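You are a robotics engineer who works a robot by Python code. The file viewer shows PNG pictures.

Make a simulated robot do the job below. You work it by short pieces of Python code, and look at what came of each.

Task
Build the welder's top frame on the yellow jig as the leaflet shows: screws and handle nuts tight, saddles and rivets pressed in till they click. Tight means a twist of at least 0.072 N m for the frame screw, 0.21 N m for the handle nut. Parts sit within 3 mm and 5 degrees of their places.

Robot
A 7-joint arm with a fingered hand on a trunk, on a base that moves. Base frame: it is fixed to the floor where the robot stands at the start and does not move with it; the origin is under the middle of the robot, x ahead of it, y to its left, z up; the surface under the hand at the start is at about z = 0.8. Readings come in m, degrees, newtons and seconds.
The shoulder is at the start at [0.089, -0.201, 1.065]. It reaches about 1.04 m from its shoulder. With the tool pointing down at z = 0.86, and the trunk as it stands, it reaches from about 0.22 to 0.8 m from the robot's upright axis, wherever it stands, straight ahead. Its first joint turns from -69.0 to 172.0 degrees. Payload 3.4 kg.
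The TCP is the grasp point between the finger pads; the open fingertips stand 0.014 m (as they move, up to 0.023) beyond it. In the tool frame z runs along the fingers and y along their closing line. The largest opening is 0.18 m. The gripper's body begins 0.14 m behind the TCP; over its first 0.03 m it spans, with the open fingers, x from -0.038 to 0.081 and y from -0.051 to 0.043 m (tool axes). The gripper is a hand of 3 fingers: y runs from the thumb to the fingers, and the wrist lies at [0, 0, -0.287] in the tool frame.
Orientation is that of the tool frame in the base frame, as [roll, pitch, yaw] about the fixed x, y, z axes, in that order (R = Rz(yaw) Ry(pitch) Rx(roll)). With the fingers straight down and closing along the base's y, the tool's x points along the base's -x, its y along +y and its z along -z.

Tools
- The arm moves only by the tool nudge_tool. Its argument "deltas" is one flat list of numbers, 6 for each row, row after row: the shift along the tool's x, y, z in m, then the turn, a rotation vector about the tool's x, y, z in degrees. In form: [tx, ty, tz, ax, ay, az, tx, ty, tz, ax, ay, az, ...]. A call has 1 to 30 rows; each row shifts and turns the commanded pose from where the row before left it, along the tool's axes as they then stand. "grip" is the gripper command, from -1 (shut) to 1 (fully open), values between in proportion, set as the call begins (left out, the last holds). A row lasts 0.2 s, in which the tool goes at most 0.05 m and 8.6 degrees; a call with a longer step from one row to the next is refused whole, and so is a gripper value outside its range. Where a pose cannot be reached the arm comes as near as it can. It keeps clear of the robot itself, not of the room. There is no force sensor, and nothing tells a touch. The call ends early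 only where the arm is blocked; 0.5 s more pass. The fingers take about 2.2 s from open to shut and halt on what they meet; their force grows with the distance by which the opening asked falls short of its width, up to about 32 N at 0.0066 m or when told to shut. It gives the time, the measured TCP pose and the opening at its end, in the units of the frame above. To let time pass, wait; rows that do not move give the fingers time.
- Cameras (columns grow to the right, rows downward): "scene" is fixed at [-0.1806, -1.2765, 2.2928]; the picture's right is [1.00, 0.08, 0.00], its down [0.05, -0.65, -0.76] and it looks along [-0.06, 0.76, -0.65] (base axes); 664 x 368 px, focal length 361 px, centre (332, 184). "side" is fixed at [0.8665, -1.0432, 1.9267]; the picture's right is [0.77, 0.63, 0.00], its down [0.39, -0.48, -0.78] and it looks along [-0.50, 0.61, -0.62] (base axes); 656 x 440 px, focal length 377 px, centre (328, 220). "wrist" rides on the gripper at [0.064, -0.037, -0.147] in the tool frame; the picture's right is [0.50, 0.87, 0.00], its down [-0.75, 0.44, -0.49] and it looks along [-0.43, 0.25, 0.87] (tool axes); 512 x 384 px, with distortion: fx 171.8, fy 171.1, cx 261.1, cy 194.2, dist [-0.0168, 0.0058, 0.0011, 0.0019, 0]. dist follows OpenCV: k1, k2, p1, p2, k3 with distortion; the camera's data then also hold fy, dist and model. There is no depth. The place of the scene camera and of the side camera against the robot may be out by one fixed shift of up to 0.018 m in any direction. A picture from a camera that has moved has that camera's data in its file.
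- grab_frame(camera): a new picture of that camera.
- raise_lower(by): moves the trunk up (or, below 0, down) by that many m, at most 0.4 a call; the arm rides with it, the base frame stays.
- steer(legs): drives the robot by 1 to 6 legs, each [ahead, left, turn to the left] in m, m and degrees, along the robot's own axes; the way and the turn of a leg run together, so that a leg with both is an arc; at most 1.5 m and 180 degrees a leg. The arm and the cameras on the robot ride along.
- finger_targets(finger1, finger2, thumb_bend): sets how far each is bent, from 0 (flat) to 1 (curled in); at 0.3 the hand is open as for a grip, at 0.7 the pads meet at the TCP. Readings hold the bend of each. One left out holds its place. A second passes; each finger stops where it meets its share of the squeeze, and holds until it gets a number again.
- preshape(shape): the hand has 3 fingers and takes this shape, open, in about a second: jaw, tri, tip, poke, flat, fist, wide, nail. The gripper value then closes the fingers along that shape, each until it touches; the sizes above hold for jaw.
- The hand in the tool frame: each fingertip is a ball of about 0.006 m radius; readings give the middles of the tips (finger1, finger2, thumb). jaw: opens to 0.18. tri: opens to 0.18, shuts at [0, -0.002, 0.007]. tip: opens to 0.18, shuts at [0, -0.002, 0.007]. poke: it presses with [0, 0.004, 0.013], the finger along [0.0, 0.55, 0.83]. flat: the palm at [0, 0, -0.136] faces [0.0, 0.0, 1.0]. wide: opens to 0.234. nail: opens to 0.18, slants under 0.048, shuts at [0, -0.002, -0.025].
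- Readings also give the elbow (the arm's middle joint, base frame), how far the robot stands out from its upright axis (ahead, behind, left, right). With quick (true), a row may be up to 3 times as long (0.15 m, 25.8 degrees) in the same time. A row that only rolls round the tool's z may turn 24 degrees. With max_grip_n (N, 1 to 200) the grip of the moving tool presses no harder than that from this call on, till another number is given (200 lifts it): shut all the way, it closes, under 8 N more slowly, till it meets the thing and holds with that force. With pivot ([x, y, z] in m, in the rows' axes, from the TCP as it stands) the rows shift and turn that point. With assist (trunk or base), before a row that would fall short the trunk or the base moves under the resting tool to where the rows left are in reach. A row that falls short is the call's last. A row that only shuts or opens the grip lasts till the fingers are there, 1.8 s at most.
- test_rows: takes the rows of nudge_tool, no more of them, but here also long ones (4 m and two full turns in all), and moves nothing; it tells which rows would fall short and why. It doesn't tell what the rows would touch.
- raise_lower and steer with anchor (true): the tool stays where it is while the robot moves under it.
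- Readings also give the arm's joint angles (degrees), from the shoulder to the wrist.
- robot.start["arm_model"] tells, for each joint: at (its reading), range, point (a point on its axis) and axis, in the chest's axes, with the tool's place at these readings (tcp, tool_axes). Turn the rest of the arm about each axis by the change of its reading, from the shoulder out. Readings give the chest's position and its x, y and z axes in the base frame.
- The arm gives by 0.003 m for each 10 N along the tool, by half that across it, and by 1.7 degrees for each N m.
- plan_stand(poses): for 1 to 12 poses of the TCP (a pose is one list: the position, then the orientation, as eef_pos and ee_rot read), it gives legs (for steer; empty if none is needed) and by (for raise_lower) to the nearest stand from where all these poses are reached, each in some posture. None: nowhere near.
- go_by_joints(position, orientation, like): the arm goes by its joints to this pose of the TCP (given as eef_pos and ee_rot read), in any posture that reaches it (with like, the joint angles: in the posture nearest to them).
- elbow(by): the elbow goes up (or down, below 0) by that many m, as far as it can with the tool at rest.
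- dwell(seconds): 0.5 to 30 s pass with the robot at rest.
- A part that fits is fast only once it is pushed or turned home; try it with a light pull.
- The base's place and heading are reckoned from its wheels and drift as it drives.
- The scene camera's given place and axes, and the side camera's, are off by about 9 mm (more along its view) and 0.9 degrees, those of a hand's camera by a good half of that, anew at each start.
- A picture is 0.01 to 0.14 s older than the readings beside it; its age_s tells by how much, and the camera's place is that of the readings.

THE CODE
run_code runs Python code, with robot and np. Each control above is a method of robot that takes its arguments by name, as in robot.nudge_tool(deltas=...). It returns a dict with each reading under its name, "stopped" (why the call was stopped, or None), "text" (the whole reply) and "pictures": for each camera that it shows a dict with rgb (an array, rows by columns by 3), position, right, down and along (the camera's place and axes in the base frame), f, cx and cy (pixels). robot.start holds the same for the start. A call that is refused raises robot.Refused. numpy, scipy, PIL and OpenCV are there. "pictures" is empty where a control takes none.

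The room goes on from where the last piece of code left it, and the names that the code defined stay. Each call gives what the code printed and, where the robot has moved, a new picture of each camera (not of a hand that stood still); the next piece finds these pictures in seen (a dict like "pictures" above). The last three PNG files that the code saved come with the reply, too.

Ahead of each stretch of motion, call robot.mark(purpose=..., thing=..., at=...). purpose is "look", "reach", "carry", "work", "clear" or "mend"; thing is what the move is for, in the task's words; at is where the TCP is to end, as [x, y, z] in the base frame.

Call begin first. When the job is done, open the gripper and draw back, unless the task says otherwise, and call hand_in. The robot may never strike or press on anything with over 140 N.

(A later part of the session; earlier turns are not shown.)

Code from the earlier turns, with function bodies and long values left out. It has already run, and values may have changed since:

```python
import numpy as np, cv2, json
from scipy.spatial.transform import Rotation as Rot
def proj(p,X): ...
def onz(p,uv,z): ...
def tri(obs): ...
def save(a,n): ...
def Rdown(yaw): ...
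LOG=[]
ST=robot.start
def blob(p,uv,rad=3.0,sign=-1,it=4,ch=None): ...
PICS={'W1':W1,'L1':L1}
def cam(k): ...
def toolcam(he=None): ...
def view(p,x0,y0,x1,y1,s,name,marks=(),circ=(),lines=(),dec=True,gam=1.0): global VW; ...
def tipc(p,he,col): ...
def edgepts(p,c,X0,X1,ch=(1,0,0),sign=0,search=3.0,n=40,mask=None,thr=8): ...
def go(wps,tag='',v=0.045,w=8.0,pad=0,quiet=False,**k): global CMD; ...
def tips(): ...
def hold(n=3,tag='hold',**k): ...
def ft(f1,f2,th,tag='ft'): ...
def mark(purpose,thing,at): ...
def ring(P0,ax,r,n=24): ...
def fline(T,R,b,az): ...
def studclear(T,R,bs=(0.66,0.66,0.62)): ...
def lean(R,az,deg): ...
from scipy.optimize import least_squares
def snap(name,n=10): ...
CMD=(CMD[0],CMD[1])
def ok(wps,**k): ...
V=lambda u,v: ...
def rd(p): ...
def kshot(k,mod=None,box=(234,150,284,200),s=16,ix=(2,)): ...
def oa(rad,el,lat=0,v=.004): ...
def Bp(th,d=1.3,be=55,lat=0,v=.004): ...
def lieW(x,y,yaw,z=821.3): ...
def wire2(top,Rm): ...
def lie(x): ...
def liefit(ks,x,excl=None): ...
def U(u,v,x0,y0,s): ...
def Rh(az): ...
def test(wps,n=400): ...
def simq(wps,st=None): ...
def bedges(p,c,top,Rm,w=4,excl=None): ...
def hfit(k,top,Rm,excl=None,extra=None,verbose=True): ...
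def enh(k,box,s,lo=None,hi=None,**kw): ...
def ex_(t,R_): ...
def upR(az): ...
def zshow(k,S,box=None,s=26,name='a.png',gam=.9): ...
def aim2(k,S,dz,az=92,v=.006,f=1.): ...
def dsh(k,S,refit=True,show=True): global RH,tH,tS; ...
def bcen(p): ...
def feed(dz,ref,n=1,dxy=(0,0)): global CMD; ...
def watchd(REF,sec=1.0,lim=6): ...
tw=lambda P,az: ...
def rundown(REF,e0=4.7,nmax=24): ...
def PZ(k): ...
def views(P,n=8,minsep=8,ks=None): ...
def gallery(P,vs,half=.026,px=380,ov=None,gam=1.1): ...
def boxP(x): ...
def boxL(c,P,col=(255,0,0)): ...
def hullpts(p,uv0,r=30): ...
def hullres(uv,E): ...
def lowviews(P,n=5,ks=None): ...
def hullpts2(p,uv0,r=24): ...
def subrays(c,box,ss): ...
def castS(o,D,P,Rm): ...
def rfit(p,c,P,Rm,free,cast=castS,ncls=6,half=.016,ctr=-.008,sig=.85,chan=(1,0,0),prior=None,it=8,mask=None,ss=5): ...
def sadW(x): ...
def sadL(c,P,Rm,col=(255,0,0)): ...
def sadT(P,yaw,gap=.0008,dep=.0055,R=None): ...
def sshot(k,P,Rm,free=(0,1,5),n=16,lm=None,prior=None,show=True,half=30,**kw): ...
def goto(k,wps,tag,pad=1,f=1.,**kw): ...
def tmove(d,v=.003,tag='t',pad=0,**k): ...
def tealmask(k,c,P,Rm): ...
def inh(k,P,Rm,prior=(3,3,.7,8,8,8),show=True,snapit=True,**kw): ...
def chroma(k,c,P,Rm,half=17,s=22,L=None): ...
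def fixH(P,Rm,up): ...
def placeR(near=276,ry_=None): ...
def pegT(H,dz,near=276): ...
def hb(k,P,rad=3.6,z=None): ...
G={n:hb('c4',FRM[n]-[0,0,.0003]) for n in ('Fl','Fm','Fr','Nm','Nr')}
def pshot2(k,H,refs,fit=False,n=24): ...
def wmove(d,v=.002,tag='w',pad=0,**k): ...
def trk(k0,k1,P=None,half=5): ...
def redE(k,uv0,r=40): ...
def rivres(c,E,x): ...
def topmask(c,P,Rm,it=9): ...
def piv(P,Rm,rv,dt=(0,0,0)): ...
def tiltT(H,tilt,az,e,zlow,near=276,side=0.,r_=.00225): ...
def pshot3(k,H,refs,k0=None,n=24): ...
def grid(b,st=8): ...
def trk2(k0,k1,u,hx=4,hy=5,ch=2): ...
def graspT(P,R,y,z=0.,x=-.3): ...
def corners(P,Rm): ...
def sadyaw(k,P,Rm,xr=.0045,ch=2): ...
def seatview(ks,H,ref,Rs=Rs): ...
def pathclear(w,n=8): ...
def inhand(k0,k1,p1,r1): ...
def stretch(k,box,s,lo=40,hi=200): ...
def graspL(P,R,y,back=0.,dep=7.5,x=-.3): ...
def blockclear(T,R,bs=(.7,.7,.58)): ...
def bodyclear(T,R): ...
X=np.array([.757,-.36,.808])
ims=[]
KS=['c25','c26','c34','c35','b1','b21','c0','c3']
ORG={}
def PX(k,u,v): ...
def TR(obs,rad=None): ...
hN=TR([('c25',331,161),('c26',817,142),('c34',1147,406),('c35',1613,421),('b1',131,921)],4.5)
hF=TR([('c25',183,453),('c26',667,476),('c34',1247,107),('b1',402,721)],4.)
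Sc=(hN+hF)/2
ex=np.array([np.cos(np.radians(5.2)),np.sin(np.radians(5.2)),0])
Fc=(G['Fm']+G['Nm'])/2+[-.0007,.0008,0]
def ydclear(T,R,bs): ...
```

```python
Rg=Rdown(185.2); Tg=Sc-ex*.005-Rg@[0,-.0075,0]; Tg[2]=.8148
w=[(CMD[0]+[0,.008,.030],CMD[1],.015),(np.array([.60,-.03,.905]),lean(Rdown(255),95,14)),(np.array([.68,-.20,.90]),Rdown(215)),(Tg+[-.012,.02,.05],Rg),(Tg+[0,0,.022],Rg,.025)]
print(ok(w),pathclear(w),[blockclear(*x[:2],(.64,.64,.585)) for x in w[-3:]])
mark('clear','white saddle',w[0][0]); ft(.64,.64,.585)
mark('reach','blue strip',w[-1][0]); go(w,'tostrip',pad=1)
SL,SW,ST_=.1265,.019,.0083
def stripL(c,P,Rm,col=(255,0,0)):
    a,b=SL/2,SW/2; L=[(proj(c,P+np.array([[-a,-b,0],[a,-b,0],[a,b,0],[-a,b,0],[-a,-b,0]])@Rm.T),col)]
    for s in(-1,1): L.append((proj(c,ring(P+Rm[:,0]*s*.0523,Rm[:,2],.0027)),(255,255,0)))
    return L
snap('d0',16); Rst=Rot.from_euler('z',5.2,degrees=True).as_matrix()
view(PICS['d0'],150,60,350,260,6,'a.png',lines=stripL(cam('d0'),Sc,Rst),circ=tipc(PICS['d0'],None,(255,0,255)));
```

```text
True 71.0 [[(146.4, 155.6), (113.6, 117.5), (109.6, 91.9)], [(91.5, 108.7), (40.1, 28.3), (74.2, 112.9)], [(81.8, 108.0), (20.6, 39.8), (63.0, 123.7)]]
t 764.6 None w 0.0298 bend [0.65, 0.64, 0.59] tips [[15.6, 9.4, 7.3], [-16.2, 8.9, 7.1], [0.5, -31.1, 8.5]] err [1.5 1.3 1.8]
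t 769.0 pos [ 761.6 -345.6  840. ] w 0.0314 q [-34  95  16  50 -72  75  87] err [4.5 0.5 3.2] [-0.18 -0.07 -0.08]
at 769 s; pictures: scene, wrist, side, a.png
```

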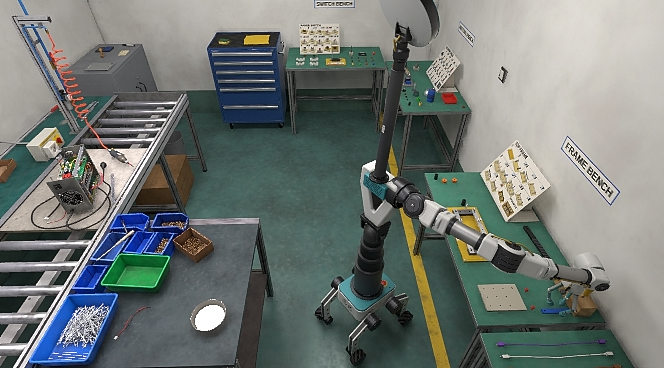

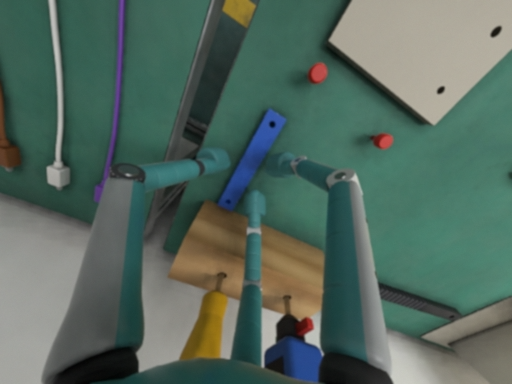

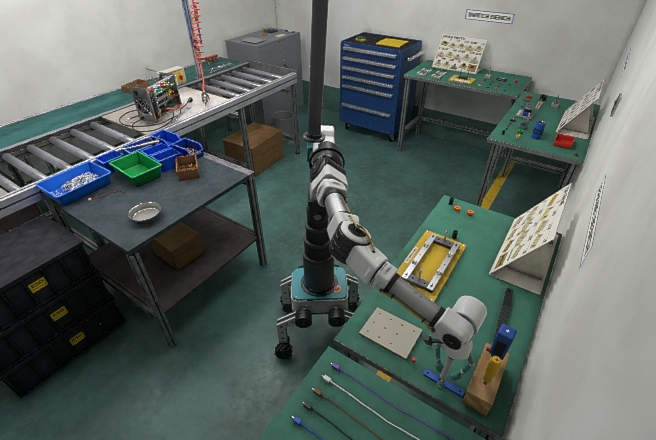

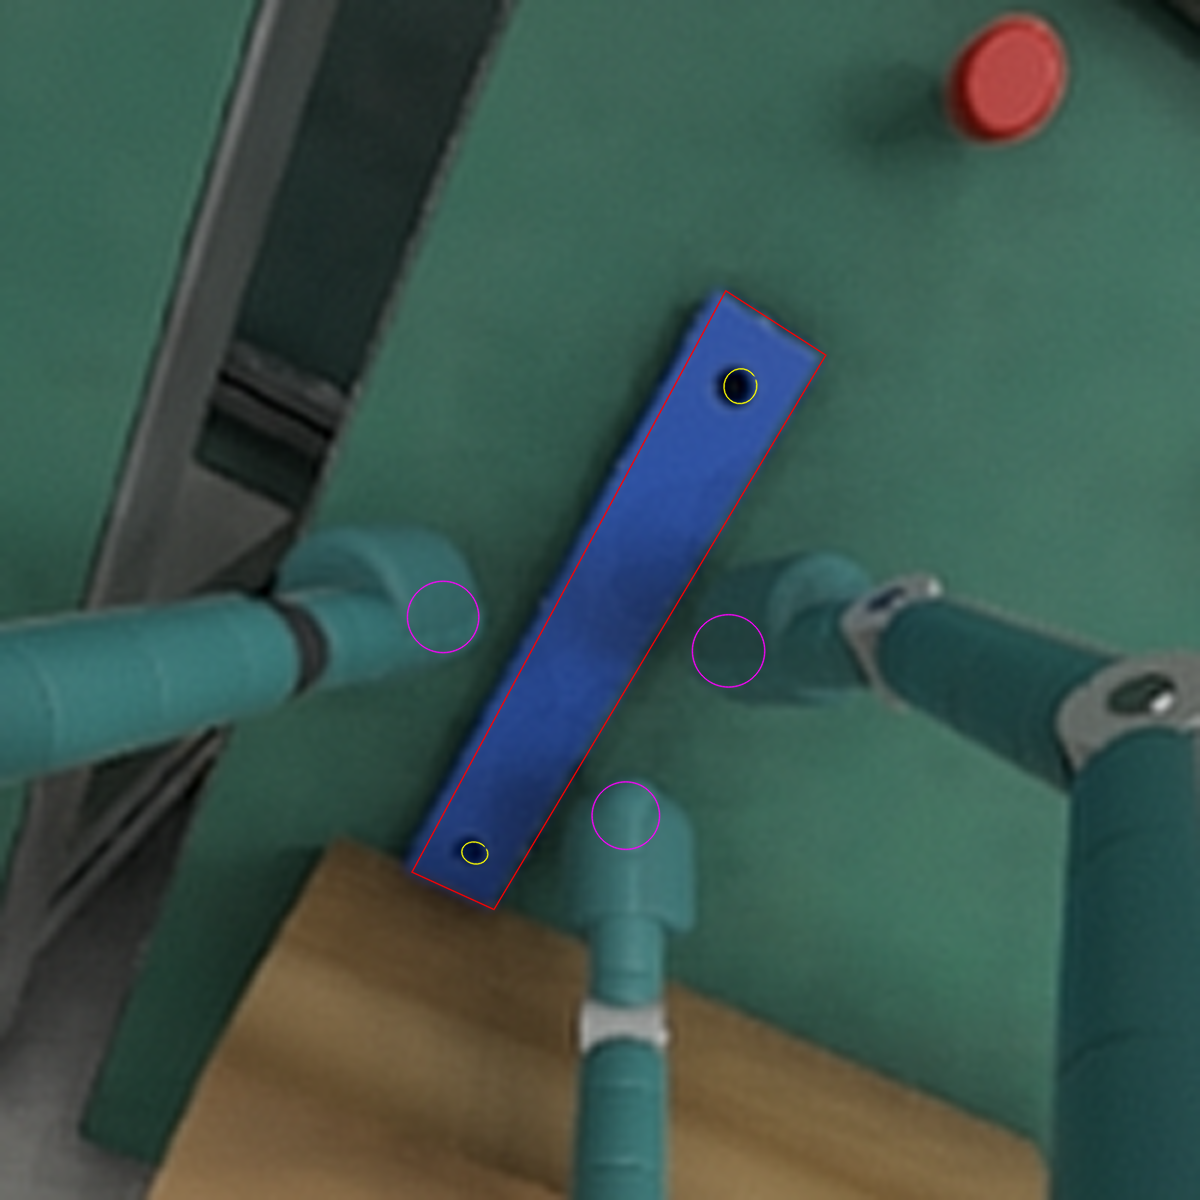

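```python
def sholes(k,P,Rm,c=None):
    c=cam(k) if c is None else c; out=[]
    for s in(-1,1):
        X=P+Rm[:,0]*s*.0523; uv=proj(c,X); r_=1.3*np.linalg.norm(proj(c,X+Rm[:,1]*.0027)-uv)+.9
        out.append(blob(PICS[k],uv,r_,-1,ch=[0,0,1]))
    return out
uv=sholes('d0',Sc,Rst); c=cam('d0'); H2=[onz(c,u,.8095) for u in uv]; print(np.round(np.array(H2)*1e3,1),np.linalg.norm(H2[0]-H2[1]),c['position'])
for k in ['c25','c26','c34','b1']:
    try: u2=sholes(k,Sc,Rst); print(k,[np.round(onz(cam(k),u,.8095)*1e3,1) for u in u2],np.linalg.norm(onz(cam(k),u2[0],.8095)-onz(cam(k),u2[1],.8095)))
    except Exception as e: print(k,e)
for i in range(2): print(tri([(cam(k),sholes(k,Sc,Rst)[i]) for k in ['d0','c25','c34','b1']]))
T,R=PZ('d0'); print(T,R.T@(Sc-T))
```

```text
[[ 711.3 -358.7  809.5]
 [ 814.8 -349.2  809.5]] 0.10394433846994769 [ 0.69905105 -0.37853211  0.99119345]
c25 [array([ 711.4, -358.2,  809.5]), array([ 815.6, -349.2,  809.5])] 0.10453660937879634
c26 [array([ 710.7, -357.2,  809.5]), array([ 814.5, -348.1,  809.5])] 0.10418106989702063
c34 [array([ 711. , -357.8,  809.5]), array([ 814.4, -348.7,  809.5])] 0.10375910516139006
b1 [array([ 711.1, -358.1,  809.5]), array([ 814.5, -349.7,  809.5])] 0.10375460989687187
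(array([ 0.71118784, -0.35826439,  0.80937163]), [array([0.4, 0.1]), array([ 0.1, -0.2]), array([ 0.3, -0.1]), array([ 0.1, -0.1])])
(array([ 0.81452385, -0.34887989,  0.80996383]), [array([0.3, 0.1]), array([ 0.3, -0.2]), array([ 0.3, -0.1]), array([ 0.1, -0. ])])
[ 0.76134124 -0.34584367  0.83964653] [-0.00073153 -0.00725008  0.03017304]
at 769 s; pictures: none, as the robot has not moved
```

```python
Sc=(H2[0]+H2[1])/2; Tg=Sc-Rg@[-.004,-.0075,0]; Tg[2]=.8150
w=[(Tg+[0,0,.008],Rg,.010),(Tg,Rg,.004)]
mark('reach','blue strip',Tg); goto('d0',w,'down',pad=1,max_grip_n=10)
snap('d1',16); uv=sholes('d1',Sc,Rst); c=cam('d1'); H2=[onz(c,u,.8095) for u in uv]; T,R=PZ('d1'); print(np.linalg.norm(H2[0]-H2[1]),np.round(R.T@((H2[0]+H2[1])/2-T)*1e3,1),T,tips())
view(PICS['d1'],170,80,330,240,7,'a.png',lines=stripL(cam('d1'),Sc,Rst),circ=tipc(PICS['d1'],None,(255,0,255)));
```

```text
t 770.2 pos [ 756.7 -345.2  814.8] w 0.0313 q [-39  96  15  50 -69  71  86] err [2.5 1.9 2.6] [-0.38 -0.17  0.1 ]
0.10388858837638942 [-4.7 -7.4  5.3] [ 0.75715389 -0.34608627  0.81476108] [[17.8, 9.9, 7.6], [-17.4, 10.1, 6.9], [-0.2, -32.9, 7.9]]
at 770 s; pictures: scene, wrist, side, a.png
```

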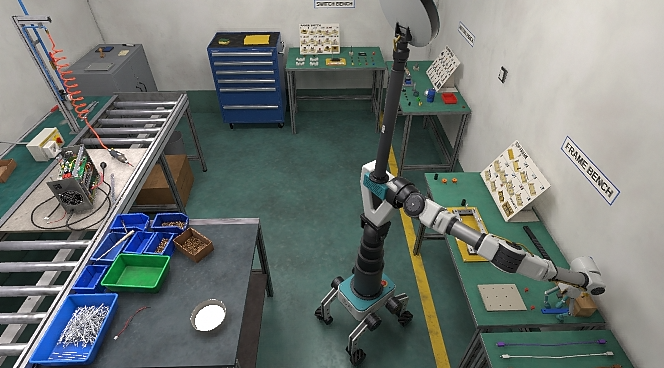

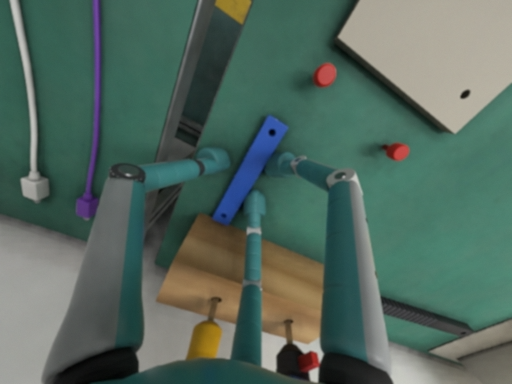

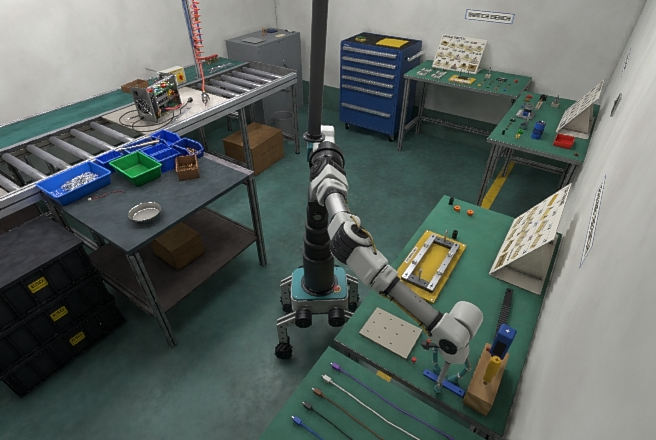

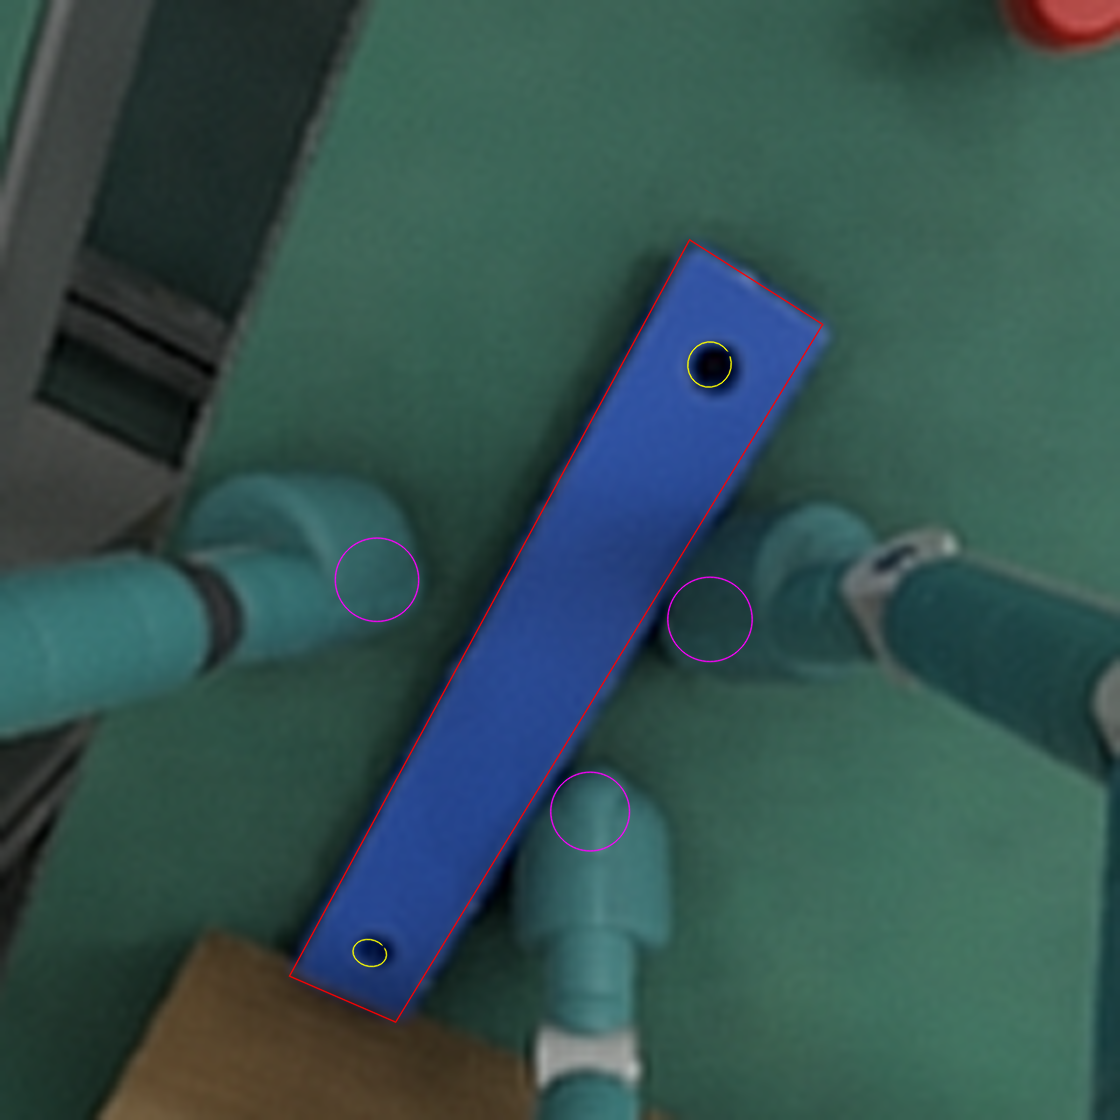

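```python
ft(.64,.64,.665); hold(3)
def sfit(k,P,Rm,snapit=True,show=True,roll=None):
    """strip pose in the tool frame from its two holes and the long edges of its top"""
    if snapit: snap(k,16)
    c=toolcam()
    for it in range(2):
        uv=np.array(sholes(k,P,Rm,c)); P0,R0=P,Rm
        def mk(x): return P0+x[:3]*1e-3,Rot.from_rotvec(np.radians(x[3:])).as_matrix()@R0
        def f(x):
            P,Rm=mk(x); return np.r_[(proj(c,np.array([P-Rm[:,0]*.052,P+Rm[:,0]*.052]))-uv).ravel()/.12,x[2]/.7,x[3]/.3,x[4]/1.0]
        r=least_squares(f,np.zeros(6)); P,Rm=mk(r.x)
    print(k,'in tool',np.round(P*1e3,1),'axis',np.round(np.degrees(Rm[1:,0]*np.sign(Rm[0,0])),2),'res',np.round(r.fun[:4]*.12,2),tips())
    if show: view(PICS[k],170,80,330,240,7,'a.png',lines=stripL(c,P,Rm),circ=tipc(PICS[k],None,(255,0,255)))
    return P,Rm
T,R=PZ('d1'); pS,rS=sfit('d1',R.T@((H2[0]+H2[1])/2-T),R.T@Rst,snapit=False,show=False)
pS,rS=sfit('d2',pS+[0,.002,0],rS)
```

```text
t 771.1 None w 0.0245 bend [0.64, 0.64, 0.63] tips [[17.8, 9.9, 7.6], [-17.4, 10.1, 6.9], [-0.7, -25.5, 8.8]] err [2.5 1.5 3.4]
t 771.8 w 0.0238 tips [[17.8, 9.9, 7.6], [-17.4, 10.1, 6.9], [-0.5, -25.1, 8.7]] err [2.5 1.6 3.4]
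d1 in tool [-4.8 -7.4  5.3] axis [-0.07 -0.21] res [ 0. -0. -0.  0.] [[17.8, 9.9, 7.6], [-17.4, 10.1, 6.9], [-0.5, -25.1, 8.7]]
d2 in tool [-4.8 -7.1  5.5] axis [-0.13 -0.68] res [ 0. -0. -0.  0.] [[17.8, 9.9, 7.6], [-17.4, 10.1, 6.9], [-0.5, -25.1, 8.7]]
at 772 s; pictures: scene, wrist, side, a.png
```

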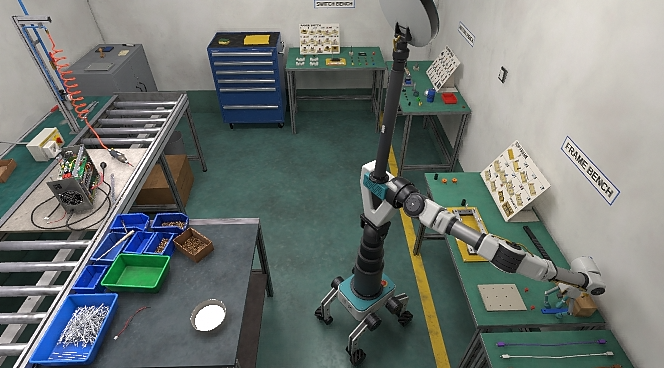

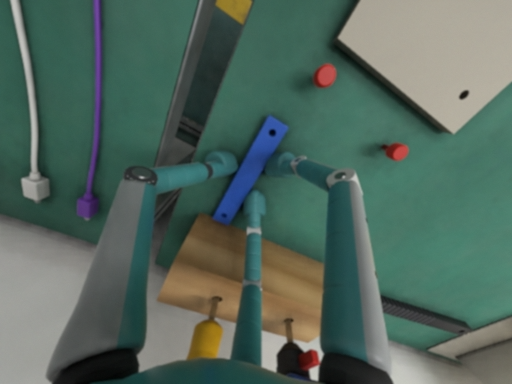

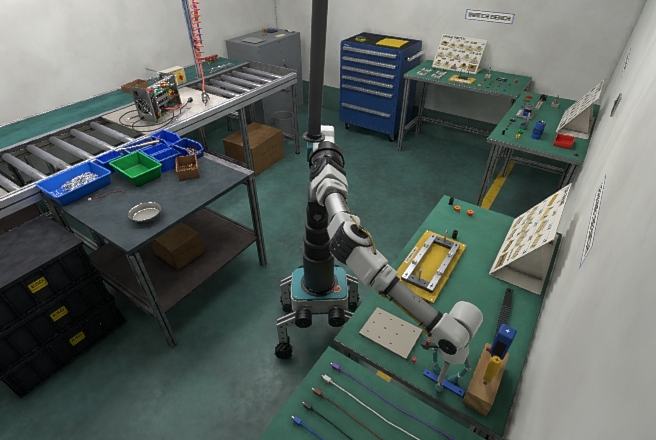

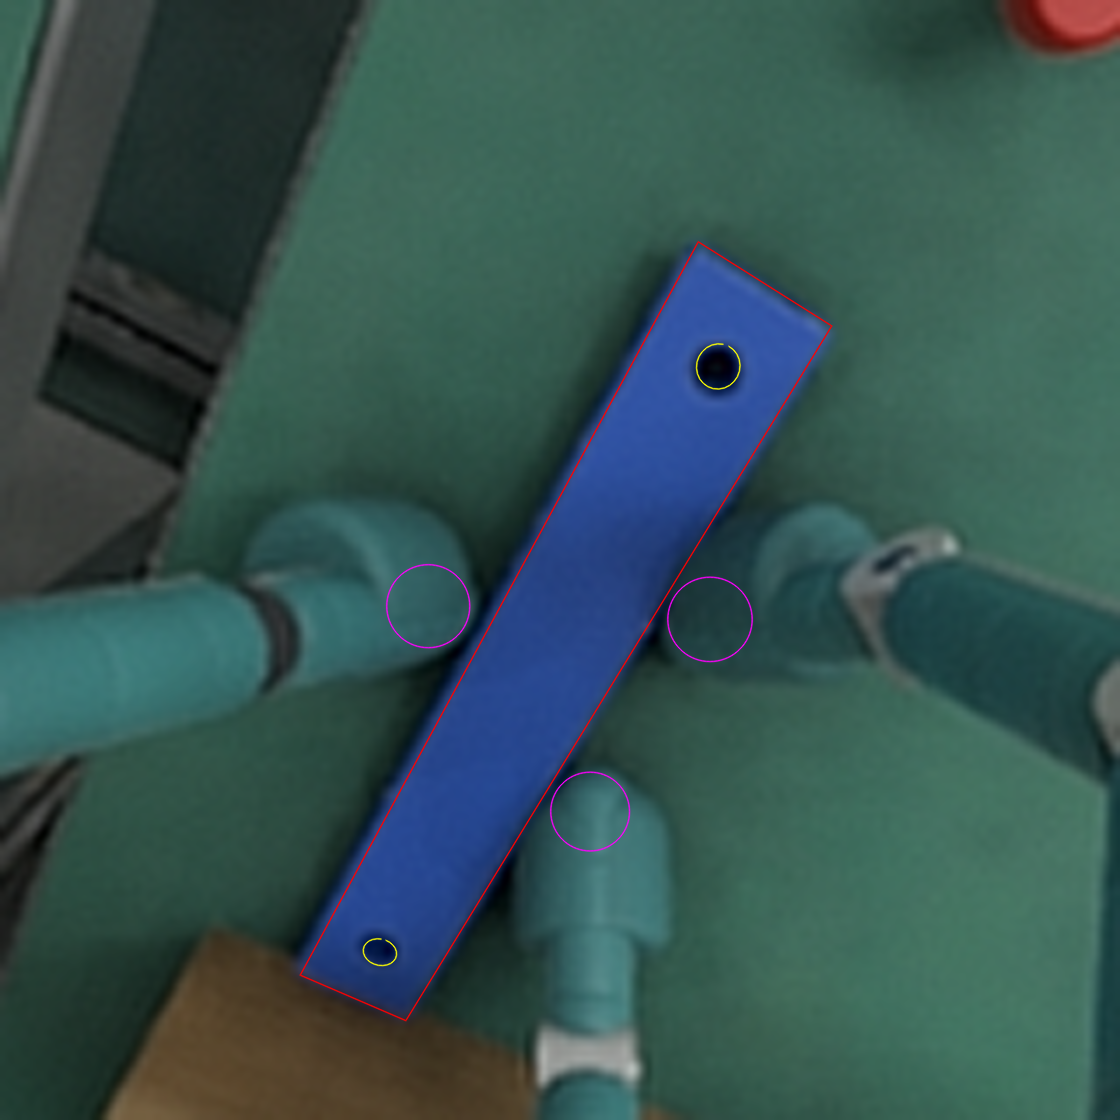

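```python
pv=CMD[0]+CMD[1]@[0,.010,.007]; R2=lean(CMD[1],95.2,2.2); T2=pv-R2@[0,.010,.007]+[0,0,.0002]
print((R2@[0,-.025,.008]+T2-CMD[0]-CMD[1]@[0,-.025,.008])*1e3)
mark('reach','blue strip',T2); go([(T2,R2,.002)],'tip',pad=4)
rS2=R2.T@Rst; pS,rS=sfit('d3',pS+[0,.001,.0005],rS2)
```

```text
[ 0.00156633 -0.01721106  1.54425823]
t 774.0 pos [ 755.  -346.   815.7] w 0.0212 q [-36  95  14  52 -72  72  89] err [0.8 0.8 3. ] [-0.19 -0.05  0.1 ]
d3 in tool [-5.7 -6.1  6.2] axis [-0.81 -0.38] res [ 0. -0. -0.  0.] [[17.8, 9.9, 7.6], [-17.4, 10.1, 6.9], [-0.5, -22.8, 8.4]]
at 774 s; pictures: scene, wrist, side, a.png
```

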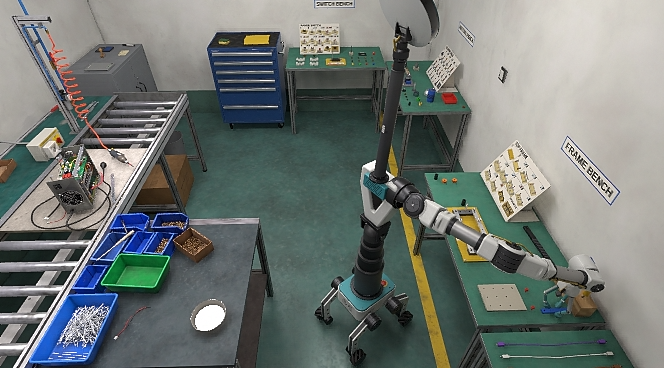

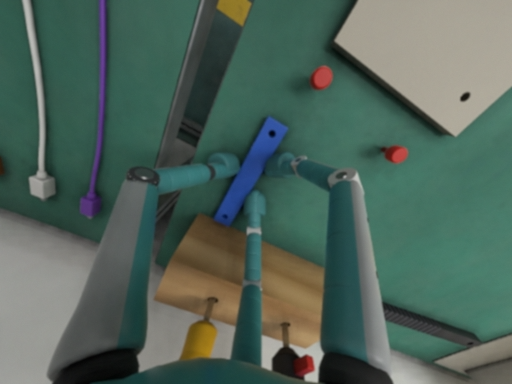

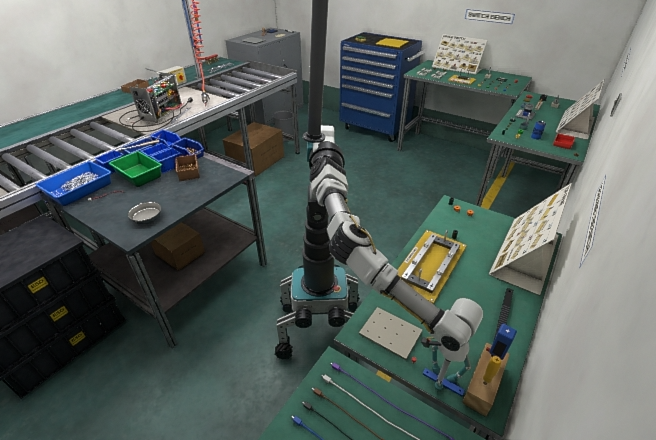

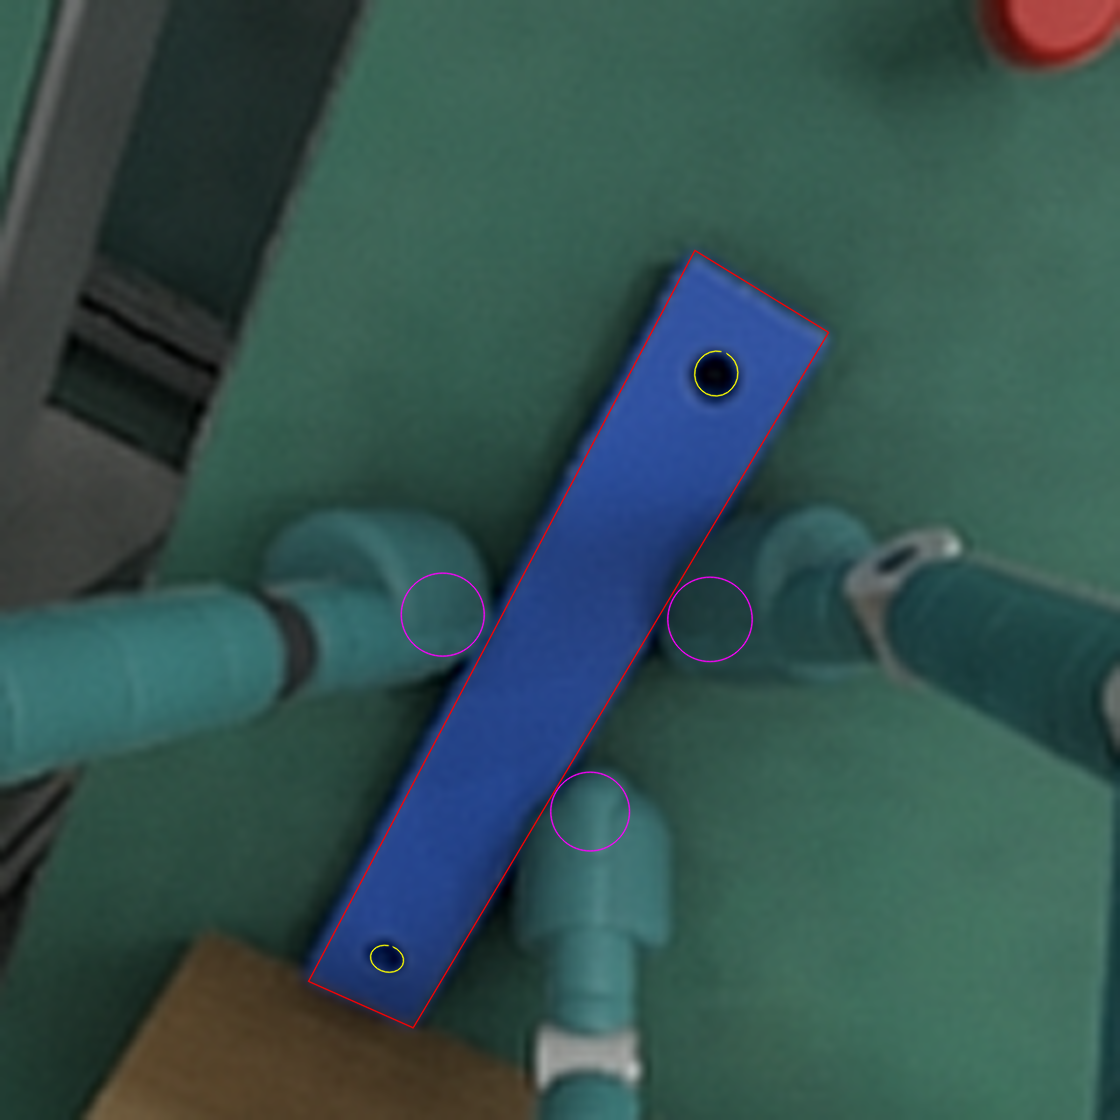

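```python
mark('carry','blue strip',CMD[0]+[0,0,.006]); go([(CMD[0]+[0,0,.0016],CMD[1],.0004),(CMD[0]+[-.002,0,.007],CMD[1],.002)],'lift',pad=1)
pS,rS=sfit('d4',pS,rS)
T,R=PZ('d4'); print(T, T+R@pS)
```

```text
t 775.8 pos [ 753.1 -345.1  822.7] w 0.0221 q [-32  94  14  53 -76  74  90] err [0.9 1.7 3. ] [ 0.13 -0.22  0.1 ]
d4 in tool [-6.7 -6.7  7.4] axis [-1.35 -4.12] res [ 0. -0. -0.  0.] [[17.9, 10.2, 8.2], [-17.4, 10.1, 6.9], [-0.5, -22.8, 8.4]]
[ 0.75294532 -0.34532313  0.82326731] [ 0.76024586 -0.35158359  0.81605957]
at 776 s; pictures: scene, wrist, side, a.png
```

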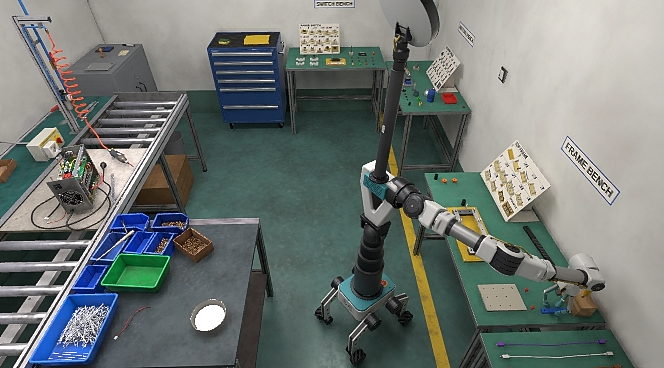

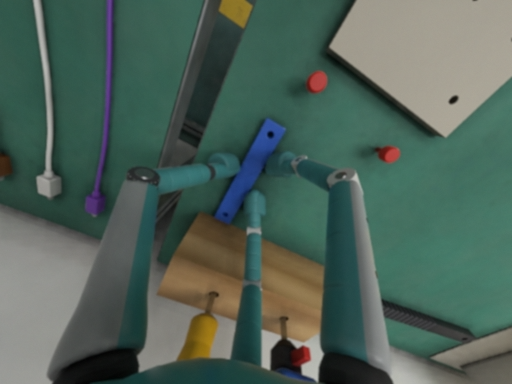

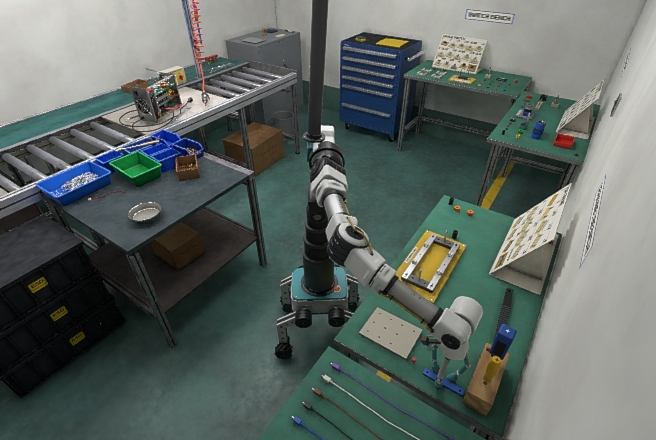

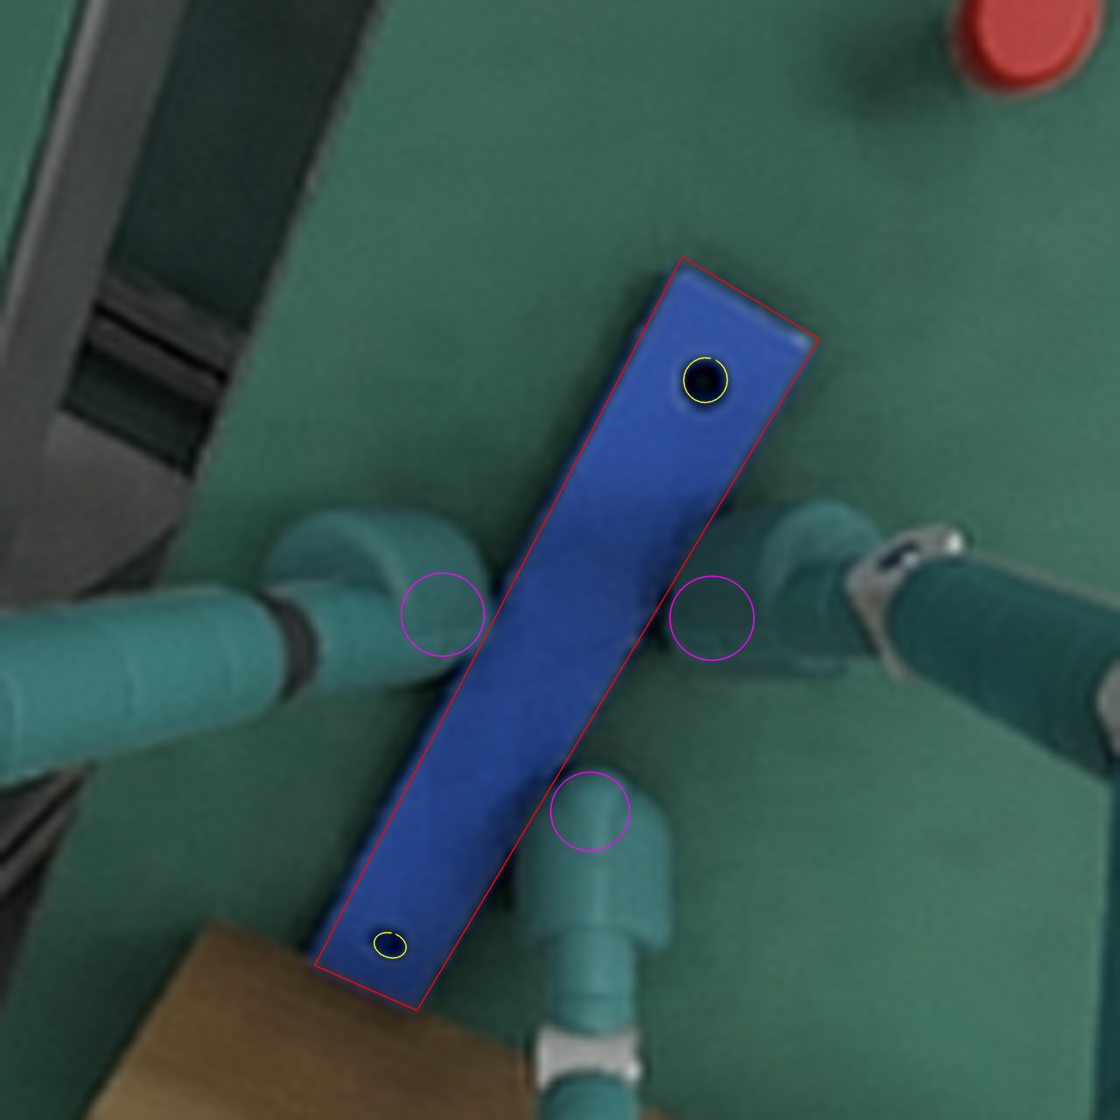

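```python
for k in ['d1','d2','d3','d4']:
    T,R=PZ(k); uv=sholes(k,Sc,Rst) if k!='d4' else sholes(k,pS,rS,toolcam()); H2=[onz(cam(k),u,.8095) for u in uv]; print(k,np.round(T*1e3,1),np.round(np.array(H2)*1e3,1).tolist(),round(np.linalg.norm(H2[0]-H2[1])*1e3,1))
box=(215,135,300,220)
save(np.hstack([view(PICS[k],*box,11,None,gam=.7) for k in ['d3','d4']]),'a.png')
print(ST['bend'],ST['gripper_width'])
for i,(tag,r) in enumerate(LOG):
    if tag=='ft' and abs(r['bend'][0]-.64)<.011 and abs(r['bend'][1]-.64)<.011 and r['time']<330: print(i,r['time'],r['bend'],r['gripper_width'],np.round(np.array(r['fingertips'])*1e3,1).tolist(),r['eef_pos'],[ (t,q['gripper_width'],q['eef_pos'][2]) for t,q in LOG[i+1:i+4]])
```

```text
d1 [ 757.2 -346.1  814.8] [[710.9, -357.9, 809.5], [814.3, -348.2, 809.5]] 103.9
d2 [ 756.9 -346.5  815.4] [[710.7, -357.9, 809.5], [814.1, -348.3, 809.5]] 103.8
d3 [ 754.8 -345.8  816.2] [[709.5, -357.1, 809.5], [813.1, -346.0, 809.5]] 104.1
d4 [ 752.9 -345.3  823.3] [[709.9, -356.4, 809.5], [813.9, -345.2, 809.5]] 104.6
[0.64, 0.64, 0.64] 0.0221
45 81.9 [0.64, 0.65, 0.65] 0.0201 [[16.9, 9.8, 7.8], [-15.2, 10.2, 7.4], [-0.3, -20.8, 8.9]] [0.6959, 0.0075, 0.8158] [('hold', 0.0201, 0.8158), ('liftR2', 0.02, 0.8322), ('carryR2', 0.02, 0.846)]
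187 286.5 [0.63, 0.63, 0.67] 0.0159 [[18.5, 11.0, 6.6], [-18.3, 10.2, 6.9], [0.8, -13.4, 8.7]] [0.4234, 0.1969, 0.8621] [('X18', 0.0162, 0.8503), ('X19', 0.0163, 0.8508), ('X20', 0.0159, 0.852)]
at 776 s; pictures: a.png
```

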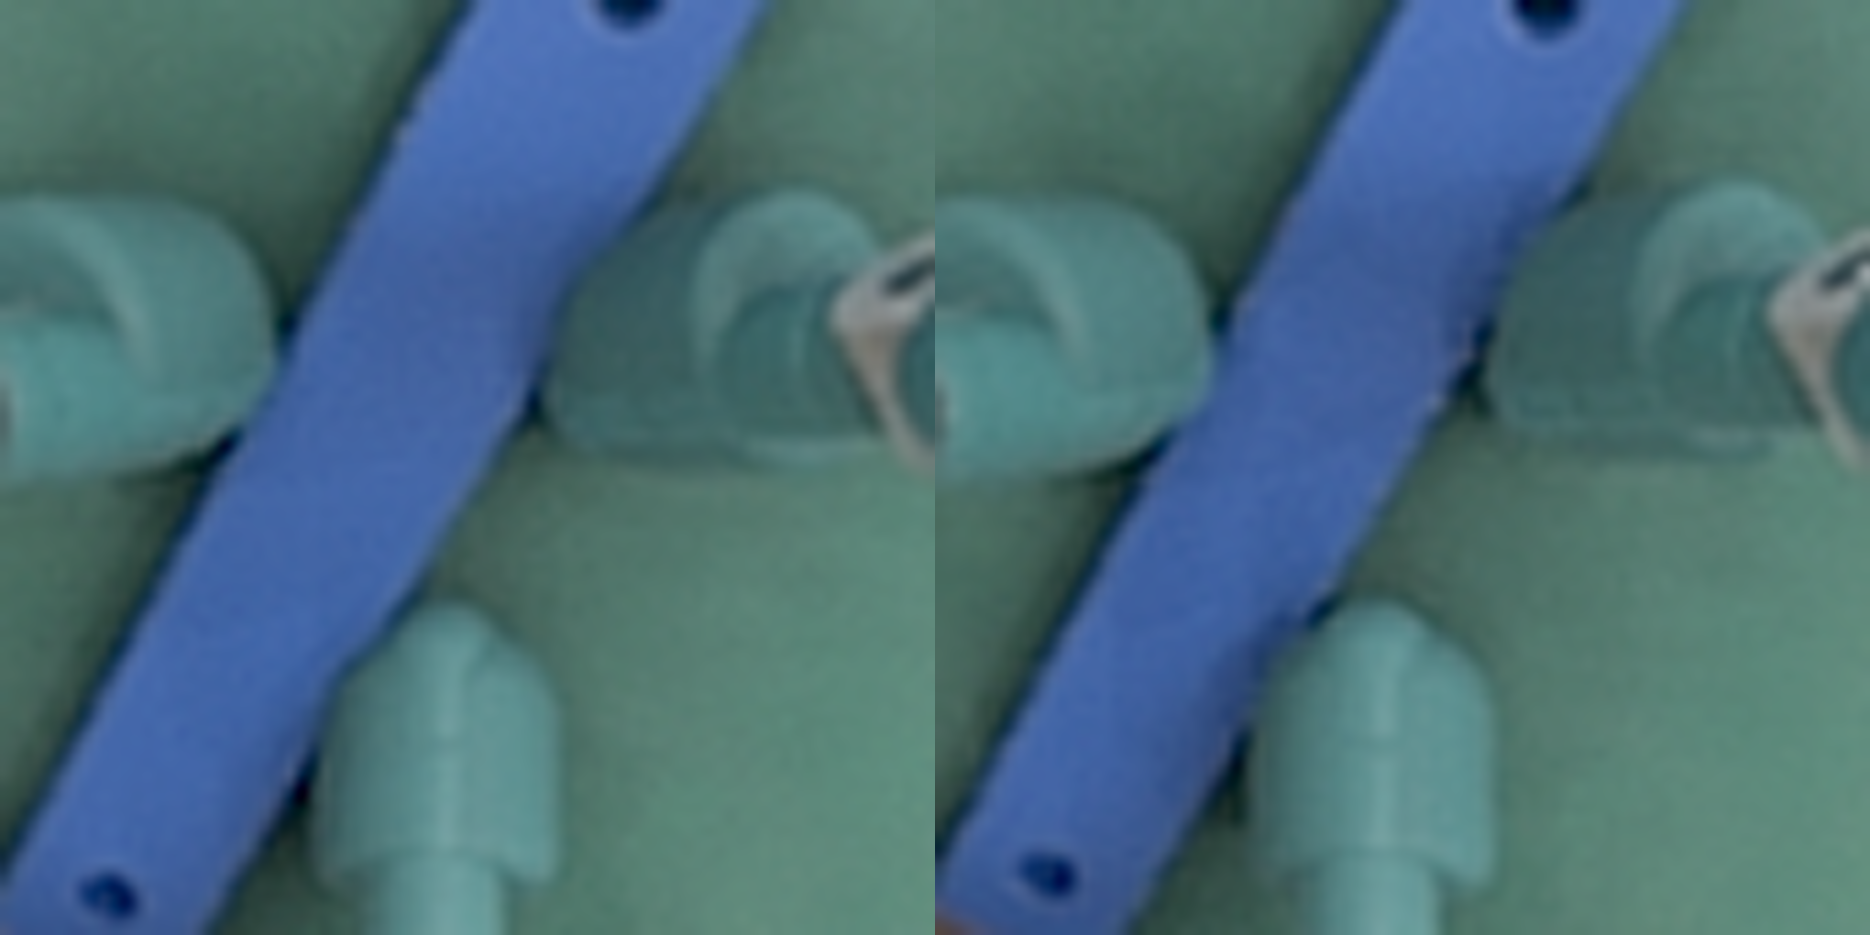

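```python
for k in ['d1','d3','d4']:
    c=cam(k); o=[]
    for P in (np.array([.6575,-.3519,.823]),np.array([.6604,-.2615,.823])):
        o.append(np.round(onz(c,blob(PICS[k],proj(c,P),16,1,ch=[1,-1,0]),.823)*1e3,1)[:2].tolist())
    uv=sholes(k,Sc,Rst) if k!='d4' else sholes(k,pS,rS,toolcam()); H2=[onz(c,u,.8095) for u in uv]; e=(H2[1]-H2[0]); e/=np.linalg.norm(e); n=np.cross([0,0,1],e); wd=[]
    for a,b in ((-.008,.012),(.085,.105)):
        ys=[]
        for s in(-1,1):
            E=edgepts(PICS[k],c,H2[0]+e*a+n*s*.0105,H2[0]+e*b+n*s*.0105,ch=(0,-1,1),search=2.5,n=12,thr=5); ys.append(np.median([(onz(c,u,.8095)-H2[0])@n for u in E]))
        wd.append(np.round(np.array(ys)*1e3,2).tolist())
    print(k,o,np.round(np.array(H2)[:,:2]*1e3,1).tolist(),wd)
```

```text
d1 [[657.8, -352.6], [660.6, -264.1]] [[710.9, -357.9], [814.3, -348.2]] [[-10.33, 10.14], [-10.93, 9.82]]
d3 [[657.6, -352.7], [660.5, -263.6]] [[709.5, -357.1], [813.1, -346.0]] [[-10.43, 10.15], [-10.97, 9.81]]
d4 [[658.0, -352.1], [660.8, -262.8]] [[709.9, -356.4], [813.9, -345.2]] [[-10.43, 10.1], [-11.28, 9.5]]
at 776 s; pictures: none, as the robot has not moved
```

```python
SW=.0203; Sc=np.array([.7619,-.3508,.8095]); Rst=Rot.from_euler('z',6.1,degrees=True).as_matrix()
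Rg=lean(Rdown(186.1),96.1,2.2); Tg=Sc-Rg@[-.005,-.0078,.0062]; Tg[2]=.8158
mark('mend','blue strip',Tg); ft(.64,.64,.605); goto('d4',[(Tg,Rg,.003)],'down',pad=1)
snap('d5',16); T,R=PZ('d5'); H2=[onz(cam('d5'),u,.8095) for u in sholes('d5',Sc,Rst)]; print(np.round(T*1e3,1),np.linalg.norm(H2[0]-H2[1]),np.round(R.T@((H2[0]+H2[1])/2-T)*1e3,1),tips())
```

```text
t 776.7 None w 0.0274 bend [0.64, 0.64, 0.6] tips [[17.9, 10.2, 8.2], [-17.4, 10.1, 6.9], [0.0, -28.6, 6.8]] err [0.8 1.5 2.8]
t 778.1 pos [ 755.7 -343.3  815.7] w 0.0265 q [-37  96  14  52 -71  71  88] err [0.4 1.5 3.4] [ 0.28 -0.09 -0.2 ]
[ 755.8 -343.6  815.4] 0.10423169976584432 [-5.2 -8.1  6.2] [[16.4, 10.6, 6.8], [-17.4, 10.1, 6.9], [0.0, -28.6, 6.8]]
at 778 s; pictures: scene, wrist, side
```

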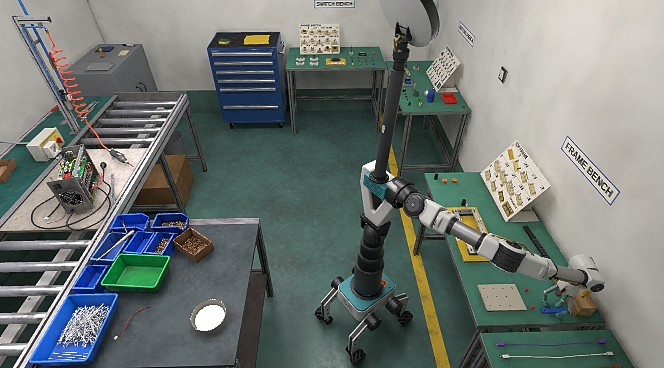

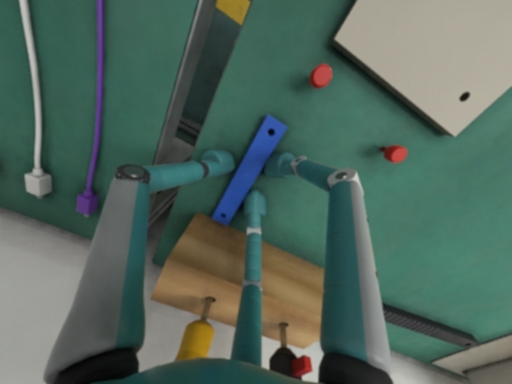

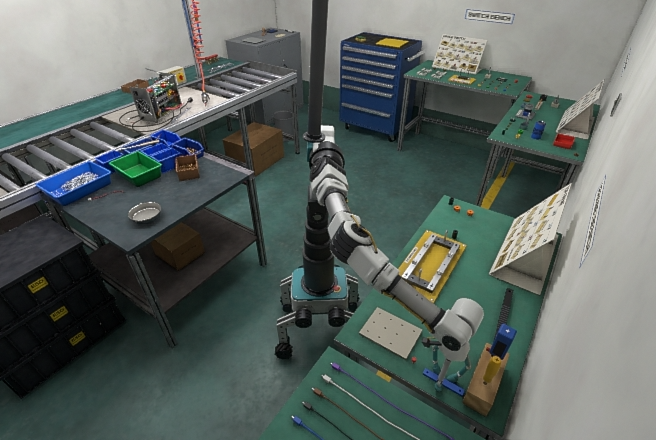

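```python
ft(.64,.64,.68); hold(3)
pS,rS=sfit('d6',R.T@((H2[0]+H2[1])/2-T)+[0,.002,0],R.T@Rst)
```

```text
t 779.6 None w 0.0185 bend [0.63, 0.64, 0.66] tips [[18.1, 12.5, 8.0], [-16.4, 10.2, 7.7], [0.0, -16.1, 8.7]] err [0.5 1.1 4.4]
t 780.3 w 0.0185 tips [[18.1, 12.5, 8.0], [-16.4, 10.2, 7.7], [0.0, -16.1, 8.7]] err [0.6 1.3 4.5]
d6 in tool [-5.1 -2.9  6.3] axis [ 0.59 -0.16] res [ 0. -0. -0.  0.] [[18.1, 12.5, 8.0], [-16.4, 10.2, 7.7], [0.0, -16.1, 8.7]]
at 780 s; pictures: scene, wrist, side, a.png
```

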